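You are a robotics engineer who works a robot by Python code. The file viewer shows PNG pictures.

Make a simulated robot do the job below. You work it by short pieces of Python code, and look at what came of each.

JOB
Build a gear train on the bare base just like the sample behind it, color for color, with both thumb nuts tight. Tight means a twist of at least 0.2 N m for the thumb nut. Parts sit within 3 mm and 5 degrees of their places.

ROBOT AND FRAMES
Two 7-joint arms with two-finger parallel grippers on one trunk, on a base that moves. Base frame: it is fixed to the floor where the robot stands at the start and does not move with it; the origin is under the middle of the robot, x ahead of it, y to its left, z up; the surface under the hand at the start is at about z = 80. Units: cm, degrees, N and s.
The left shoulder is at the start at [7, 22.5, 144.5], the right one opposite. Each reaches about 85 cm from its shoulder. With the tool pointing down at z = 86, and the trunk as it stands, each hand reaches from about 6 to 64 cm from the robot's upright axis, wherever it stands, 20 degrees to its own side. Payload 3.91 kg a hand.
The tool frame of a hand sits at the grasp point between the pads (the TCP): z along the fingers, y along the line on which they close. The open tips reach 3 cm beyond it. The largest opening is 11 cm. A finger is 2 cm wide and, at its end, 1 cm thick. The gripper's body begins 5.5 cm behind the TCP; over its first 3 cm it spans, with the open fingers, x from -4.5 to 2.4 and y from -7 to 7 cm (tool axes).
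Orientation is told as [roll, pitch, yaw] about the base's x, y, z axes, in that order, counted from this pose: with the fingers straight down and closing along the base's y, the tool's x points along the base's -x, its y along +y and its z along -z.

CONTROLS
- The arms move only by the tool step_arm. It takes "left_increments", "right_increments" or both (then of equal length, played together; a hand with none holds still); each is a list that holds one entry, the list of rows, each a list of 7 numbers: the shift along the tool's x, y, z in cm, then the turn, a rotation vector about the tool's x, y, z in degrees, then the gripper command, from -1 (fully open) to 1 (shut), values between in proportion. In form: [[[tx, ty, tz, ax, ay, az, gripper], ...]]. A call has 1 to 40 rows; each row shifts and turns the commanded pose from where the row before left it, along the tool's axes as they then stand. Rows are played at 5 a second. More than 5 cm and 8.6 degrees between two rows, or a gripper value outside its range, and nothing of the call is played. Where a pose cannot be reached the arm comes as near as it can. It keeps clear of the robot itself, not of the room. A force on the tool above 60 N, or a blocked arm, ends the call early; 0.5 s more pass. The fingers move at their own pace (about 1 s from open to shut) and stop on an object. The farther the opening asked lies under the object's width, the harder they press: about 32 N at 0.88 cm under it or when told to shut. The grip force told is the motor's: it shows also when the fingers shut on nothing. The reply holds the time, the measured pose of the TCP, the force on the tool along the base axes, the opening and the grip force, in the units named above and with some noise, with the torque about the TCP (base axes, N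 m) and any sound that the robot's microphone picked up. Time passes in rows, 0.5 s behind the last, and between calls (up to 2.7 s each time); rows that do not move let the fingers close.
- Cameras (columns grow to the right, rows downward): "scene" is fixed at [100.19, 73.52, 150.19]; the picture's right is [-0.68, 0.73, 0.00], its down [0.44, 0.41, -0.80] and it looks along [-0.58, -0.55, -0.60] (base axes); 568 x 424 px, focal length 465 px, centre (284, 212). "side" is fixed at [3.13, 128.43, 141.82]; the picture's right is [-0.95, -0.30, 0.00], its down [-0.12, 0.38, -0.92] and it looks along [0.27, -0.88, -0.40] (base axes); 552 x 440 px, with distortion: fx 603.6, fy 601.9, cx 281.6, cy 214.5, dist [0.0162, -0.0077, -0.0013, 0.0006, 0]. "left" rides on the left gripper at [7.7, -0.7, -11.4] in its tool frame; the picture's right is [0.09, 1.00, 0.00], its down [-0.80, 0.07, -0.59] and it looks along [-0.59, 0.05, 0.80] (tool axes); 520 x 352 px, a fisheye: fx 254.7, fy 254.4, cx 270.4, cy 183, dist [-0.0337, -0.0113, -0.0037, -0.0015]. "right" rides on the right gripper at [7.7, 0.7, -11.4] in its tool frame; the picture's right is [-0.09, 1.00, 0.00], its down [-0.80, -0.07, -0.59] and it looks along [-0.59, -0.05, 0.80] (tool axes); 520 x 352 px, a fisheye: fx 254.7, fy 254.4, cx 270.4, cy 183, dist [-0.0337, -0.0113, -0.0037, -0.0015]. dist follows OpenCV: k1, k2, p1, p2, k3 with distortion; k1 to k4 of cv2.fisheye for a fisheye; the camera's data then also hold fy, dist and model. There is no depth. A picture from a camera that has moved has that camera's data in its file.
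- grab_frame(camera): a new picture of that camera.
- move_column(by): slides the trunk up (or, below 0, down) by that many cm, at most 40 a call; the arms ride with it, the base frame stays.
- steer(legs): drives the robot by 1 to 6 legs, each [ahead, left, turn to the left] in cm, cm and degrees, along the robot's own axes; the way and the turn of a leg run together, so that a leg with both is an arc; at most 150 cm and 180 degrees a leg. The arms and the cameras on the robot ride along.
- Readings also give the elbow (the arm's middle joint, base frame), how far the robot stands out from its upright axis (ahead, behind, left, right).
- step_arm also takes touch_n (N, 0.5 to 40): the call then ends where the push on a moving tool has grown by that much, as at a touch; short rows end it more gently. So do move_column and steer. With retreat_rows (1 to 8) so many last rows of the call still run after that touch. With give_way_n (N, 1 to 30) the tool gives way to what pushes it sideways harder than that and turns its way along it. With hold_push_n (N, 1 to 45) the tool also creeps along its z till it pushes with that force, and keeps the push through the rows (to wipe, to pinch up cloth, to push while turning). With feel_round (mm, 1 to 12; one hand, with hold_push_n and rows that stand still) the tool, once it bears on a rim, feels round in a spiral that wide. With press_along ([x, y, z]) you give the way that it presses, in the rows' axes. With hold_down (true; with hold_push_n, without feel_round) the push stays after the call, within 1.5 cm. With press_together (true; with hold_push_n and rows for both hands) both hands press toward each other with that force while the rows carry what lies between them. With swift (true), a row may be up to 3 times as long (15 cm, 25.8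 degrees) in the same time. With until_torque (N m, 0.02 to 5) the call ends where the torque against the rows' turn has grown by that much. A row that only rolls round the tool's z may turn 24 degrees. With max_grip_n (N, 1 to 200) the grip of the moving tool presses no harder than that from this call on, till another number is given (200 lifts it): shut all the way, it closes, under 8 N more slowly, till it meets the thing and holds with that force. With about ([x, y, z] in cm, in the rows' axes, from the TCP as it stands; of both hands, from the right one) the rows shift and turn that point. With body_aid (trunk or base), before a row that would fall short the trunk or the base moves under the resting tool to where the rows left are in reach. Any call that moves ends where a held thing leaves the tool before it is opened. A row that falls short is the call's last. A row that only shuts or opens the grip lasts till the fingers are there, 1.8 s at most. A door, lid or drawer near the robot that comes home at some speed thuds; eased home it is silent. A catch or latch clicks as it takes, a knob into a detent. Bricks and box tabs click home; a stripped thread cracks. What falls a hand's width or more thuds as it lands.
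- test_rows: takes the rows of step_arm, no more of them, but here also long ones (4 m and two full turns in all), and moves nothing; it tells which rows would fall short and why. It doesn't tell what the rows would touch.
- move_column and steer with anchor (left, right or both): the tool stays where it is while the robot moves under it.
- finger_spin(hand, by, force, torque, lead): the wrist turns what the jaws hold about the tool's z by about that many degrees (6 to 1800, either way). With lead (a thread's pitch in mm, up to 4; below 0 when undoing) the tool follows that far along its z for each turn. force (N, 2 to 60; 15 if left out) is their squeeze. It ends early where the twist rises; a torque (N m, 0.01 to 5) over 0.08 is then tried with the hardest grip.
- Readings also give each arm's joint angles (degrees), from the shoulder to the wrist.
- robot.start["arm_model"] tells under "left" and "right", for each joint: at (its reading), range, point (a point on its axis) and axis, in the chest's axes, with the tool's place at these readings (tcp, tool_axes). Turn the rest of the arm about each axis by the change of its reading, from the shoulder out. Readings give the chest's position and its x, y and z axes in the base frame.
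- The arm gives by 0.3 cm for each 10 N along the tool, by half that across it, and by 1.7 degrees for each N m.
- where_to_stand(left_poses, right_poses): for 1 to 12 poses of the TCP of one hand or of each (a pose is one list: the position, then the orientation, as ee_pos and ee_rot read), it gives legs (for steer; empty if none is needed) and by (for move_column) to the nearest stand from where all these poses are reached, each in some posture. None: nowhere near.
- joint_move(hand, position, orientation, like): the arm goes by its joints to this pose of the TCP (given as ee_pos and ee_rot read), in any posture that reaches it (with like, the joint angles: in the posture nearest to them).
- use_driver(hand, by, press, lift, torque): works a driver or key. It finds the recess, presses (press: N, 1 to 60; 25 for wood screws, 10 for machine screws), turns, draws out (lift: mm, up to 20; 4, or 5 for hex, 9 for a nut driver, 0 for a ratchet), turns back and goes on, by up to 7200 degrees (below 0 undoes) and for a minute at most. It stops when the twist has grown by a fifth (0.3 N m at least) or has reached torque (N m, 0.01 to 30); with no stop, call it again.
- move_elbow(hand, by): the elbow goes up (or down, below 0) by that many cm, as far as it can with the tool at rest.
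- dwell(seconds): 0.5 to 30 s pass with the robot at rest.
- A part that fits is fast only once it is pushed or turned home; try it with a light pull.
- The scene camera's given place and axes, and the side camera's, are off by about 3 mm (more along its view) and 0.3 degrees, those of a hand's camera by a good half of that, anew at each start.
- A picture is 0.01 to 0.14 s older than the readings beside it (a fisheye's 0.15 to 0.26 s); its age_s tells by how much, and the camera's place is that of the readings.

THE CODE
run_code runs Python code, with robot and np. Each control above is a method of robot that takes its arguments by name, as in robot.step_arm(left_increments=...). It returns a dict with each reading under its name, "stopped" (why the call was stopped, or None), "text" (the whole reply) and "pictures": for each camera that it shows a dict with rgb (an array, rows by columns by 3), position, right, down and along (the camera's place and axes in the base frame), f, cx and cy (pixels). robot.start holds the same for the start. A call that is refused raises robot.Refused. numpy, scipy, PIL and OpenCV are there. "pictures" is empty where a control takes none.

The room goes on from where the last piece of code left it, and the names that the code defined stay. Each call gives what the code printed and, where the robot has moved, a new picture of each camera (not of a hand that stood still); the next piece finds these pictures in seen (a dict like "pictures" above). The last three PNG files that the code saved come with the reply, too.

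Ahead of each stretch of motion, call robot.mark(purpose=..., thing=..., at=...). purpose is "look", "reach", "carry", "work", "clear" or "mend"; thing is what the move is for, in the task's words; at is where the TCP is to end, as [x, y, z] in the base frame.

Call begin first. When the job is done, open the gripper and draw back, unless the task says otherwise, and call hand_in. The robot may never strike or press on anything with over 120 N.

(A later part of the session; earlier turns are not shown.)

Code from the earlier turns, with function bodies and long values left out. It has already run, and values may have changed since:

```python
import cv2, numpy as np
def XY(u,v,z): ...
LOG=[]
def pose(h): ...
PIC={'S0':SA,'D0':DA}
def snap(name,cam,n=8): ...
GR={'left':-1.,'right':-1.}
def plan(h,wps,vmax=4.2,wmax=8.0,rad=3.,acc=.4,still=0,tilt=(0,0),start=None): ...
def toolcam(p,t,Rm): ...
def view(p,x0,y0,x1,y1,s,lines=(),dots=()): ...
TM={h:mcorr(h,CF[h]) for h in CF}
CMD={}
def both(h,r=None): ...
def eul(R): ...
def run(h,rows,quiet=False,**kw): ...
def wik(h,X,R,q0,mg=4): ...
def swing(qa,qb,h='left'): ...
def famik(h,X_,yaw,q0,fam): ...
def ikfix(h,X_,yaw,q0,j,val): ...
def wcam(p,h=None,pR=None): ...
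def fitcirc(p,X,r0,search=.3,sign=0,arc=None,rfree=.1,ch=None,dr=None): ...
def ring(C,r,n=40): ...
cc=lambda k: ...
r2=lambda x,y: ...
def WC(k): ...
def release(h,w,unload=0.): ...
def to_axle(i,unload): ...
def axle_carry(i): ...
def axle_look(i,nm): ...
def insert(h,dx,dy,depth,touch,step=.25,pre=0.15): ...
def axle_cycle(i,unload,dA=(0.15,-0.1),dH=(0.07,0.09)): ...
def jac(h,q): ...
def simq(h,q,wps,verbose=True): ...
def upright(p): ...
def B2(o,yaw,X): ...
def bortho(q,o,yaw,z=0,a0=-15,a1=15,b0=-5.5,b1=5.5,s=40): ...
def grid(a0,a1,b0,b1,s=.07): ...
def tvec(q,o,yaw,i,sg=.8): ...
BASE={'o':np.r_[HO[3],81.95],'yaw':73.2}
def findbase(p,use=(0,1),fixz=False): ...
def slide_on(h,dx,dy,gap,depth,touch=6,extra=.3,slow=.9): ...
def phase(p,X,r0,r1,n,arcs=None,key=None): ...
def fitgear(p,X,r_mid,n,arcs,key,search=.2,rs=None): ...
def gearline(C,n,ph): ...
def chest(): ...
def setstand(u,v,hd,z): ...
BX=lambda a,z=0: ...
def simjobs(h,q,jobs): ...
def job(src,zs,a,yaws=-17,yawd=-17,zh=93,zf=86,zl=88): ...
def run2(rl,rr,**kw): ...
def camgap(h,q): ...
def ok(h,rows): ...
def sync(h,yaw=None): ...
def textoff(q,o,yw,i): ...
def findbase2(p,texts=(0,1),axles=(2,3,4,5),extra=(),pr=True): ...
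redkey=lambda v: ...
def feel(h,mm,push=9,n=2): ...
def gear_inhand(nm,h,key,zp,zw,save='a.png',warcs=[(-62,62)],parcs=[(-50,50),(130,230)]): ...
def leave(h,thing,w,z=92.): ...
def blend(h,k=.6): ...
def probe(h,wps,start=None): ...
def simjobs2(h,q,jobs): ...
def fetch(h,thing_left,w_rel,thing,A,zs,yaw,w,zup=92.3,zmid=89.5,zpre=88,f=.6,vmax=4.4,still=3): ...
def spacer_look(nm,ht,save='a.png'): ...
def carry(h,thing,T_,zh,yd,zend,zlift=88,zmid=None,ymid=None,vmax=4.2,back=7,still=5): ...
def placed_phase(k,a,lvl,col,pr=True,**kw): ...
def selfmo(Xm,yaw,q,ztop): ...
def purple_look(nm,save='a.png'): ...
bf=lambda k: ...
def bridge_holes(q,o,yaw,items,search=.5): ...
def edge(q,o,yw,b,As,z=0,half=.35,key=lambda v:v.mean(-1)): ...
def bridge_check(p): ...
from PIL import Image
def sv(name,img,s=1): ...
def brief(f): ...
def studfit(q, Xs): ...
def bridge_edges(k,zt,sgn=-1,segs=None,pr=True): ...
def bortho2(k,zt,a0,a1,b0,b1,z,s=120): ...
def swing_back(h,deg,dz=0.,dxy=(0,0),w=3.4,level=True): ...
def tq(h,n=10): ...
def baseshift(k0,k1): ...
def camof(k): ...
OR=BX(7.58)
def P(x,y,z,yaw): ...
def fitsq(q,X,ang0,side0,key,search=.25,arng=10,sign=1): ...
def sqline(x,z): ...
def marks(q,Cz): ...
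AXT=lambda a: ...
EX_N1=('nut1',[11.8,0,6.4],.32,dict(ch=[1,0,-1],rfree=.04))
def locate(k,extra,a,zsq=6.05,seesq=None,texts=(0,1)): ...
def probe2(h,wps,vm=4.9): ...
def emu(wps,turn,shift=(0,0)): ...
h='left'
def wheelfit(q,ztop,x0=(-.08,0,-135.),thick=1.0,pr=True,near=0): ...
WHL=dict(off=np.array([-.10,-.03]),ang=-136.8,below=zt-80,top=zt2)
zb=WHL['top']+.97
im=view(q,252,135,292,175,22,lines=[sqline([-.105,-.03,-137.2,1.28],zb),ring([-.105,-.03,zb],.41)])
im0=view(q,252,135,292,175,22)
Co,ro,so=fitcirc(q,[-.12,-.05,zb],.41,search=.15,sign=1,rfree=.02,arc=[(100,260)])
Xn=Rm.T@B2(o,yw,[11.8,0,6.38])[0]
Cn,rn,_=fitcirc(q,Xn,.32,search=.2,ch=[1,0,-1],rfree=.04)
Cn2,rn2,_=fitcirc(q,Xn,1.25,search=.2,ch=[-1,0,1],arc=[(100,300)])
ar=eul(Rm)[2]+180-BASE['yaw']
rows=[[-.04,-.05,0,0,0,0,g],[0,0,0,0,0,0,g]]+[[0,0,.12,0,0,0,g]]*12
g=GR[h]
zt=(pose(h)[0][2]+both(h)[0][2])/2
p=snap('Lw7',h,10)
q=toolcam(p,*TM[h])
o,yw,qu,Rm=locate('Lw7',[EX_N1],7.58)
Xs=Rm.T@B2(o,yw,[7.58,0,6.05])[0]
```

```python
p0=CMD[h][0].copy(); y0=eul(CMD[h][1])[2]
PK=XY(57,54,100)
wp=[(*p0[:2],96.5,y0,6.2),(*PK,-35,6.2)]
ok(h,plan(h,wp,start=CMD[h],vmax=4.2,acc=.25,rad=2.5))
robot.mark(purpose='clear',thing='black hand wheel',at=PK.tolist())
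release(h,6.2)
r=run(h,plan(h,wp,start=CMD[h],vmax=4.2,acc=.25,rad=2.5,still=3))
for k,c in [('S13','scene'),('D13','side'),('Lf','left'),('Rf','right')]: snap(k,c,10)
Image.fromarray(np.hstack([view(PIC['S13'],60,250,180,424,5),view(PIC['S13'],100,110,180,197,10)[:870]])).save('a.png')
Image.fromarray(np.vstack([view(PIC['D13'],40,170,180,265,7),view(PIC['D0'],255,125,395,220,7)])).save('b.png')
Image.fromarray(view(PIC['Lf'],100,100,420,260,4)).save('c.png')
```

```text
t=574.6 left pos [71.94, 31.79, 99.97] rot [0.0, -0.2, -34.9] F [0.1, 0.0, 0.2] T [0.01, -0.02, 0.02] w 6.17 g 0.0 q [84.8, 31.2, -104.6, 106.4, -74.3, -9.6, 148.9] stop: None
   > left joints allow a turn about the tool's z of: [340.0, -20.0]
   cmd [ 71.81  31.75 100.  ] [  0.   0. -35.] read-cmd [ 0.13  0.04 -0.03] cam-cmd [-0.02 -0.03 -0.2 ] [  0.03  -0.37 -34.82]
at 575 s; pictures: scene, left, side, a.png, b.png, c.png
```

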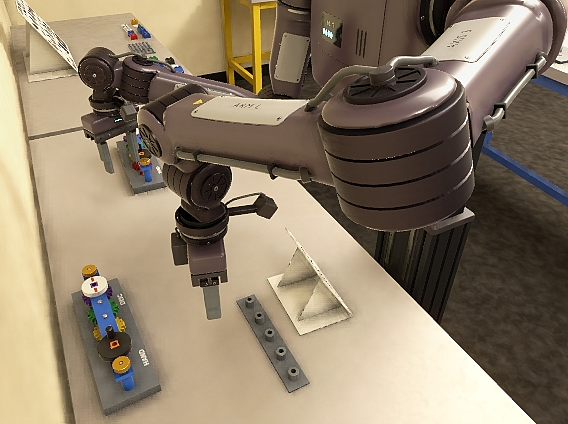

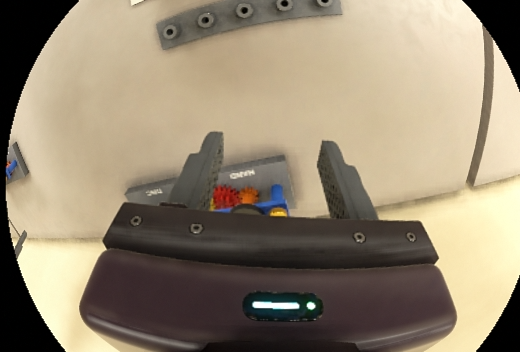

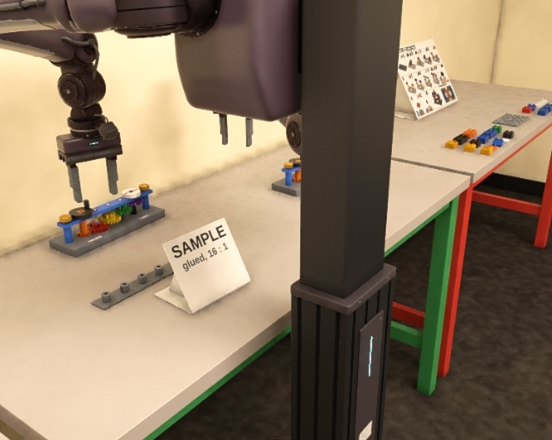

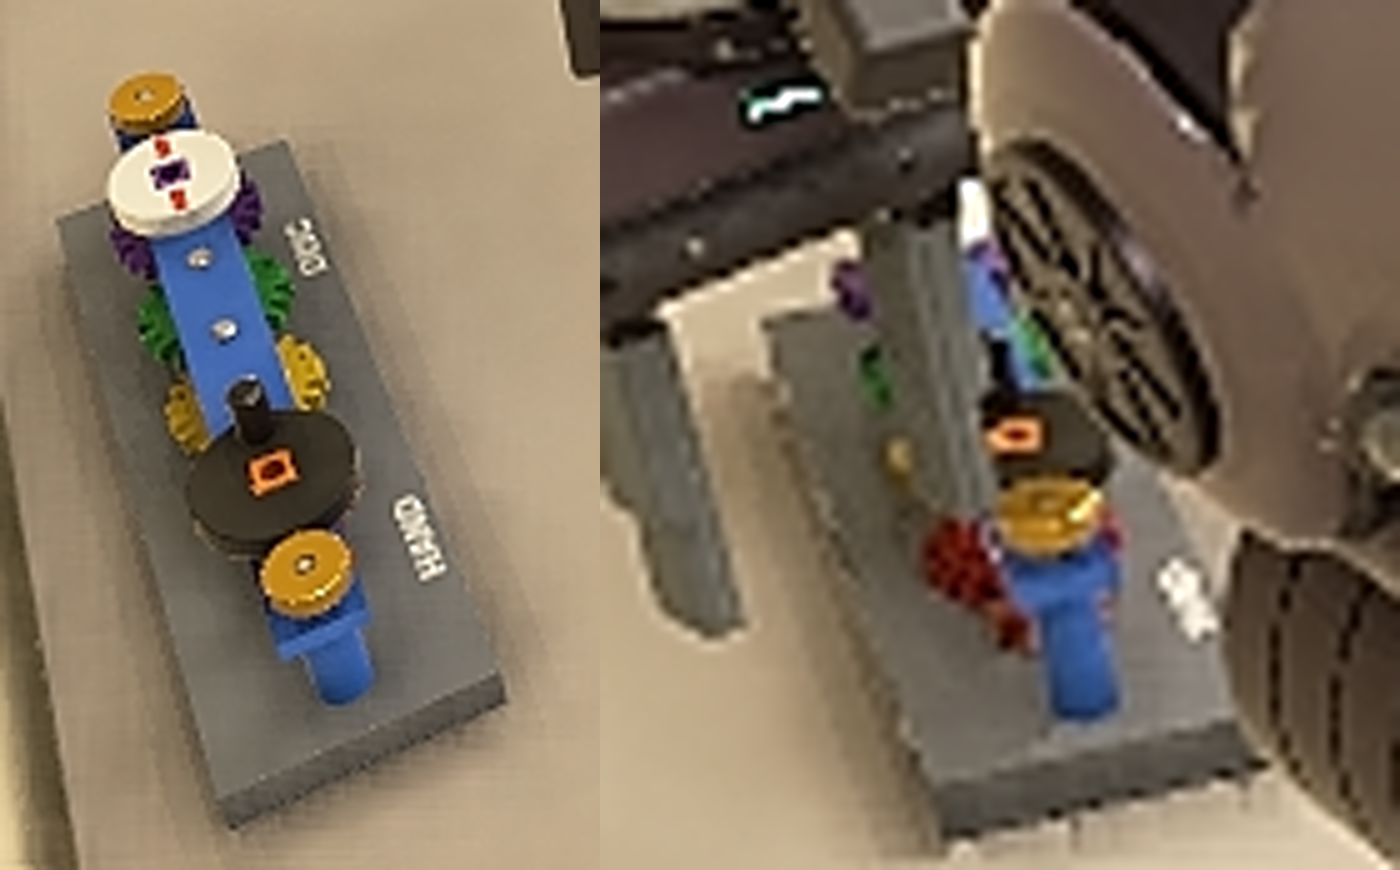

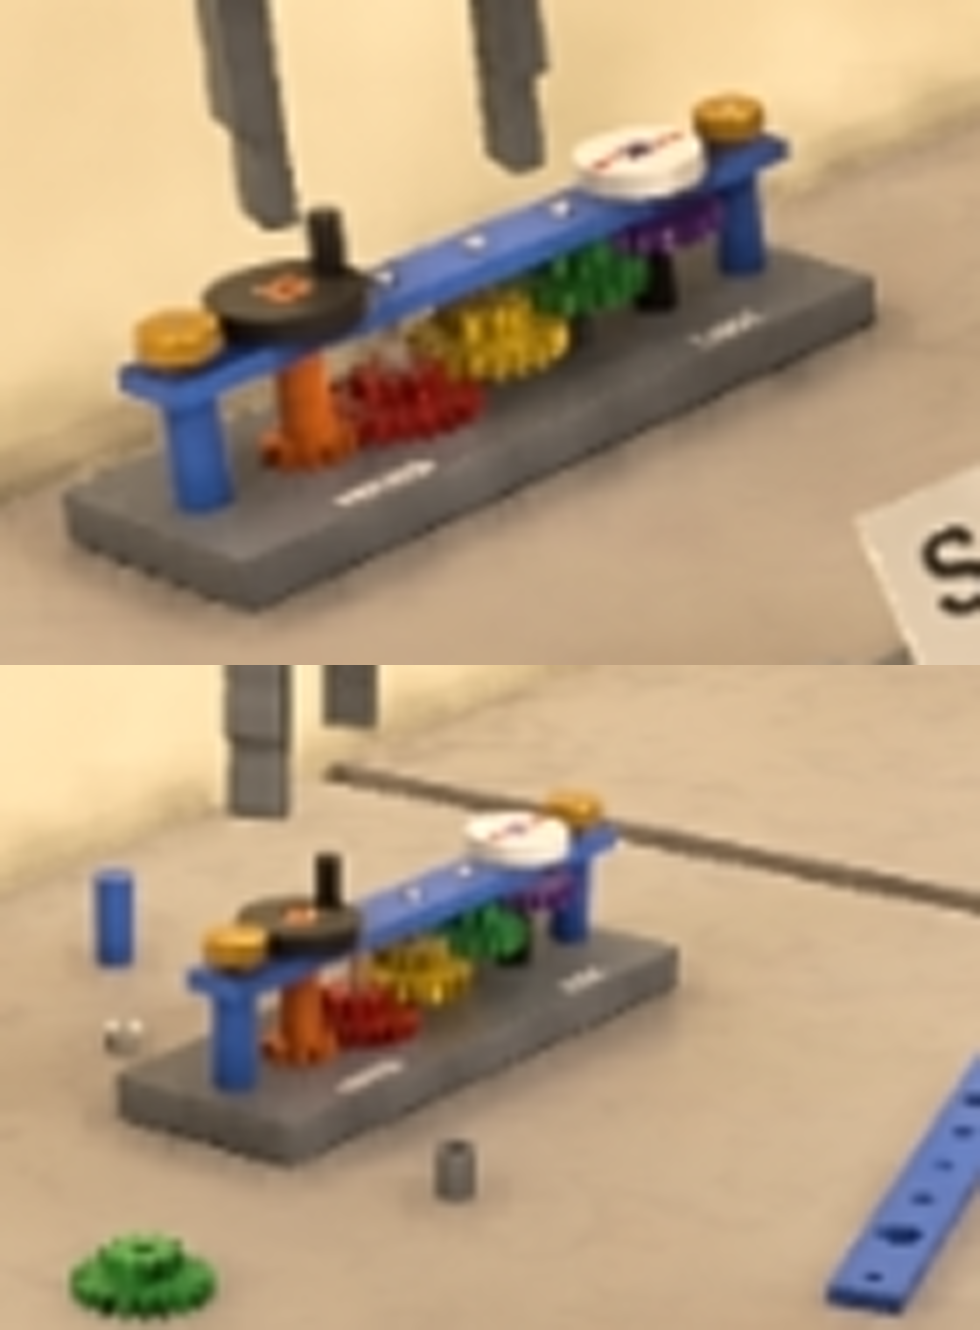

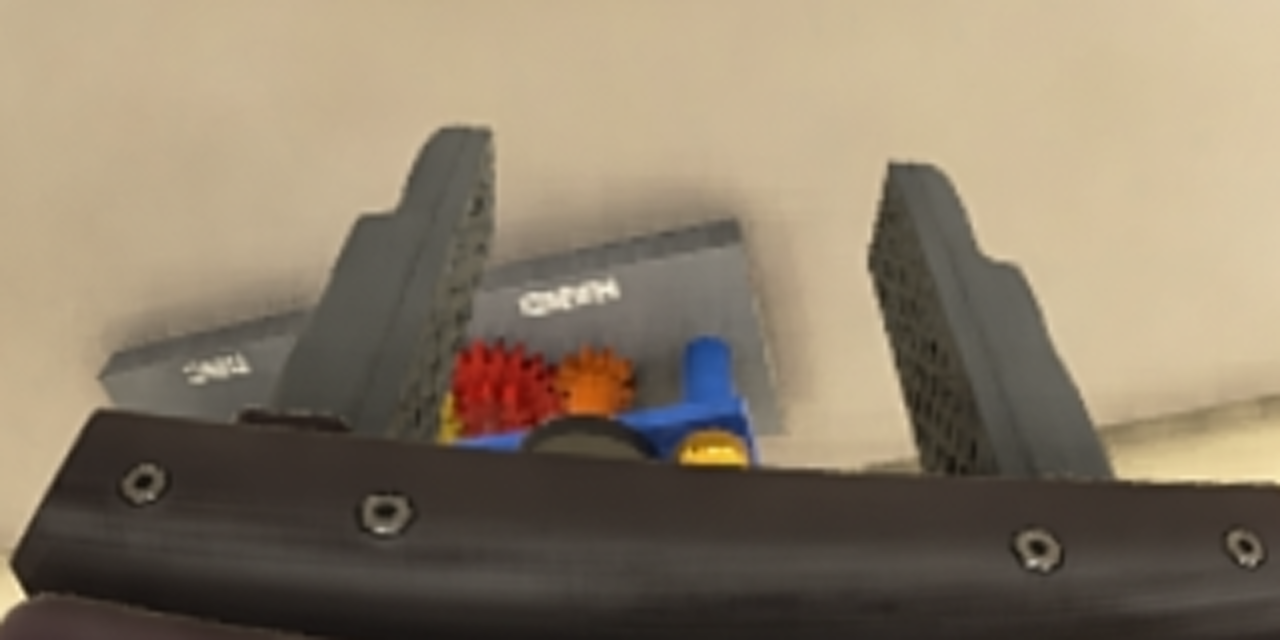

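```python
def shiftof(k0,k1,boxes):
    a=PIC[k0]['f32'].mean(-1).astype(np.float32); b=PIC[k1]['f32'].mean(-1).astype(np.float32); out={}
    for nm,(x0,y0,x1,y1) in boxes.items():
        M=np.array([[1,0,x0],[0,1,y0]],np.float32)
        try: c,M=cv2.findTransformECC(a[y0:y1,x0:x1],b,M,cv2.MOTION_TRANSLATION,(3,100,1e-5),None,3); out[nm]=((M[:,2]-[x0,y0]).round(2).tolist(),round(c,2))
        except Exception as e: out[nm]=None
    return out
print(shiftof('S0','S13',{'base HAND':(135,345,165,402),'base corner':(97,395,125,419),'sign':(295,300,356,338),'rack':(280,383,313,396),'sample':(128,172,168,197)}))
print(shiftof('D0','D13',{'sign':(165,225,250,300),'base':(48,240,110,260),'bricks':(445,128,510,155),'card':(405,45,460,120)}))
Image.fromarray(np.vstack([np.hstack([PIC['S0']['rgb'],PIC['S13']['rgb']]),np.hstack([np.pad(PIC[k]['rgb'],((0,0),(0,16),(0,0))) for k in('D0','D13')])])).save('a.png')
print([l['text'].split('\n')[-1] for l in LOG if any(w in l.get('text','').lower() for w in('sound','thud','crack','click','heard'))])
```

```text
{'base HAND': ([0.01, 0.05], 0.92), 'base corner': ([0.45, -0.1], 0.89), 'sign': ([0.08, 0.17], 0.91), 'rack': ([0.26, -0.04], 0.97), 'sample': ([-4.48, 0.52], 0.87)}
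{'sign': ([-0.03, -0.01], 0.91), 'base': ([0.15, 0.13], 0.95), 'bricks': ([0.07, -0.0], 0.84), 'card': ([0.17, 0.04], 0.33)}
[]
at 575 s; pictures: a.png
```

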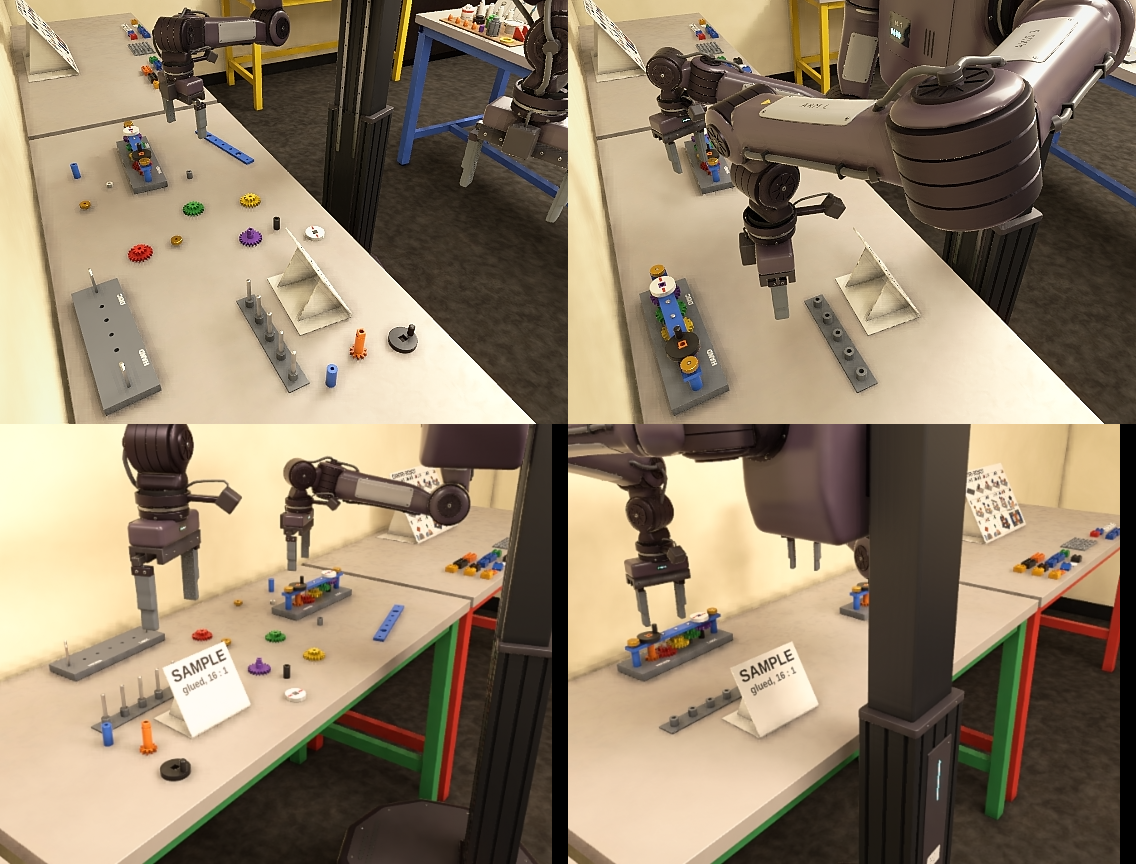

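```python
print(shiftof('S0','S13',{'sample corner':(124,174,148,198)}),shiftof('D0','D13',{'sample end':(268,176,297,200)}))
Image.fromarray(np.hstack([view(PIC['S0'],110,140,175,205,7),view(PIC['S13'],110,140,175,205,7)])).save('a.png')
```

```text
{'sample corner': ([-0.66, -0.28], 0.96)} {'sample end': ([-0.36, -0.35], 0.98)}
at 575 s; pictures: a.png
```

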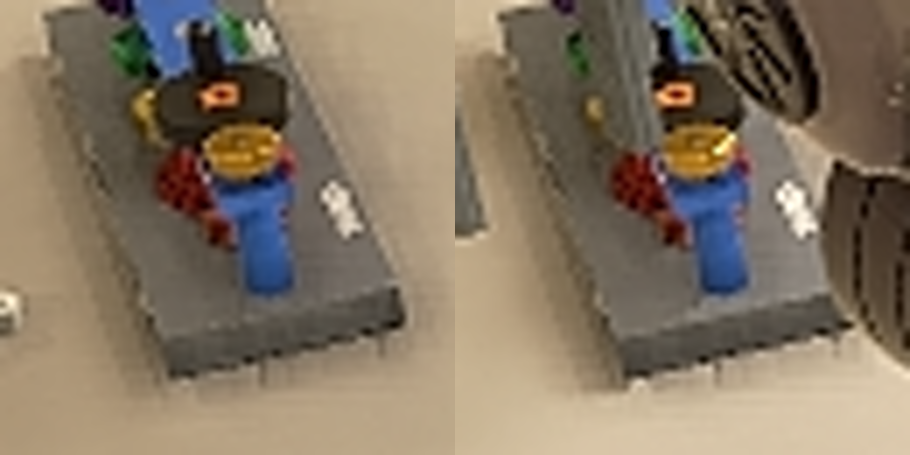

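Request:
hand_in()

```text
Handed in.
```

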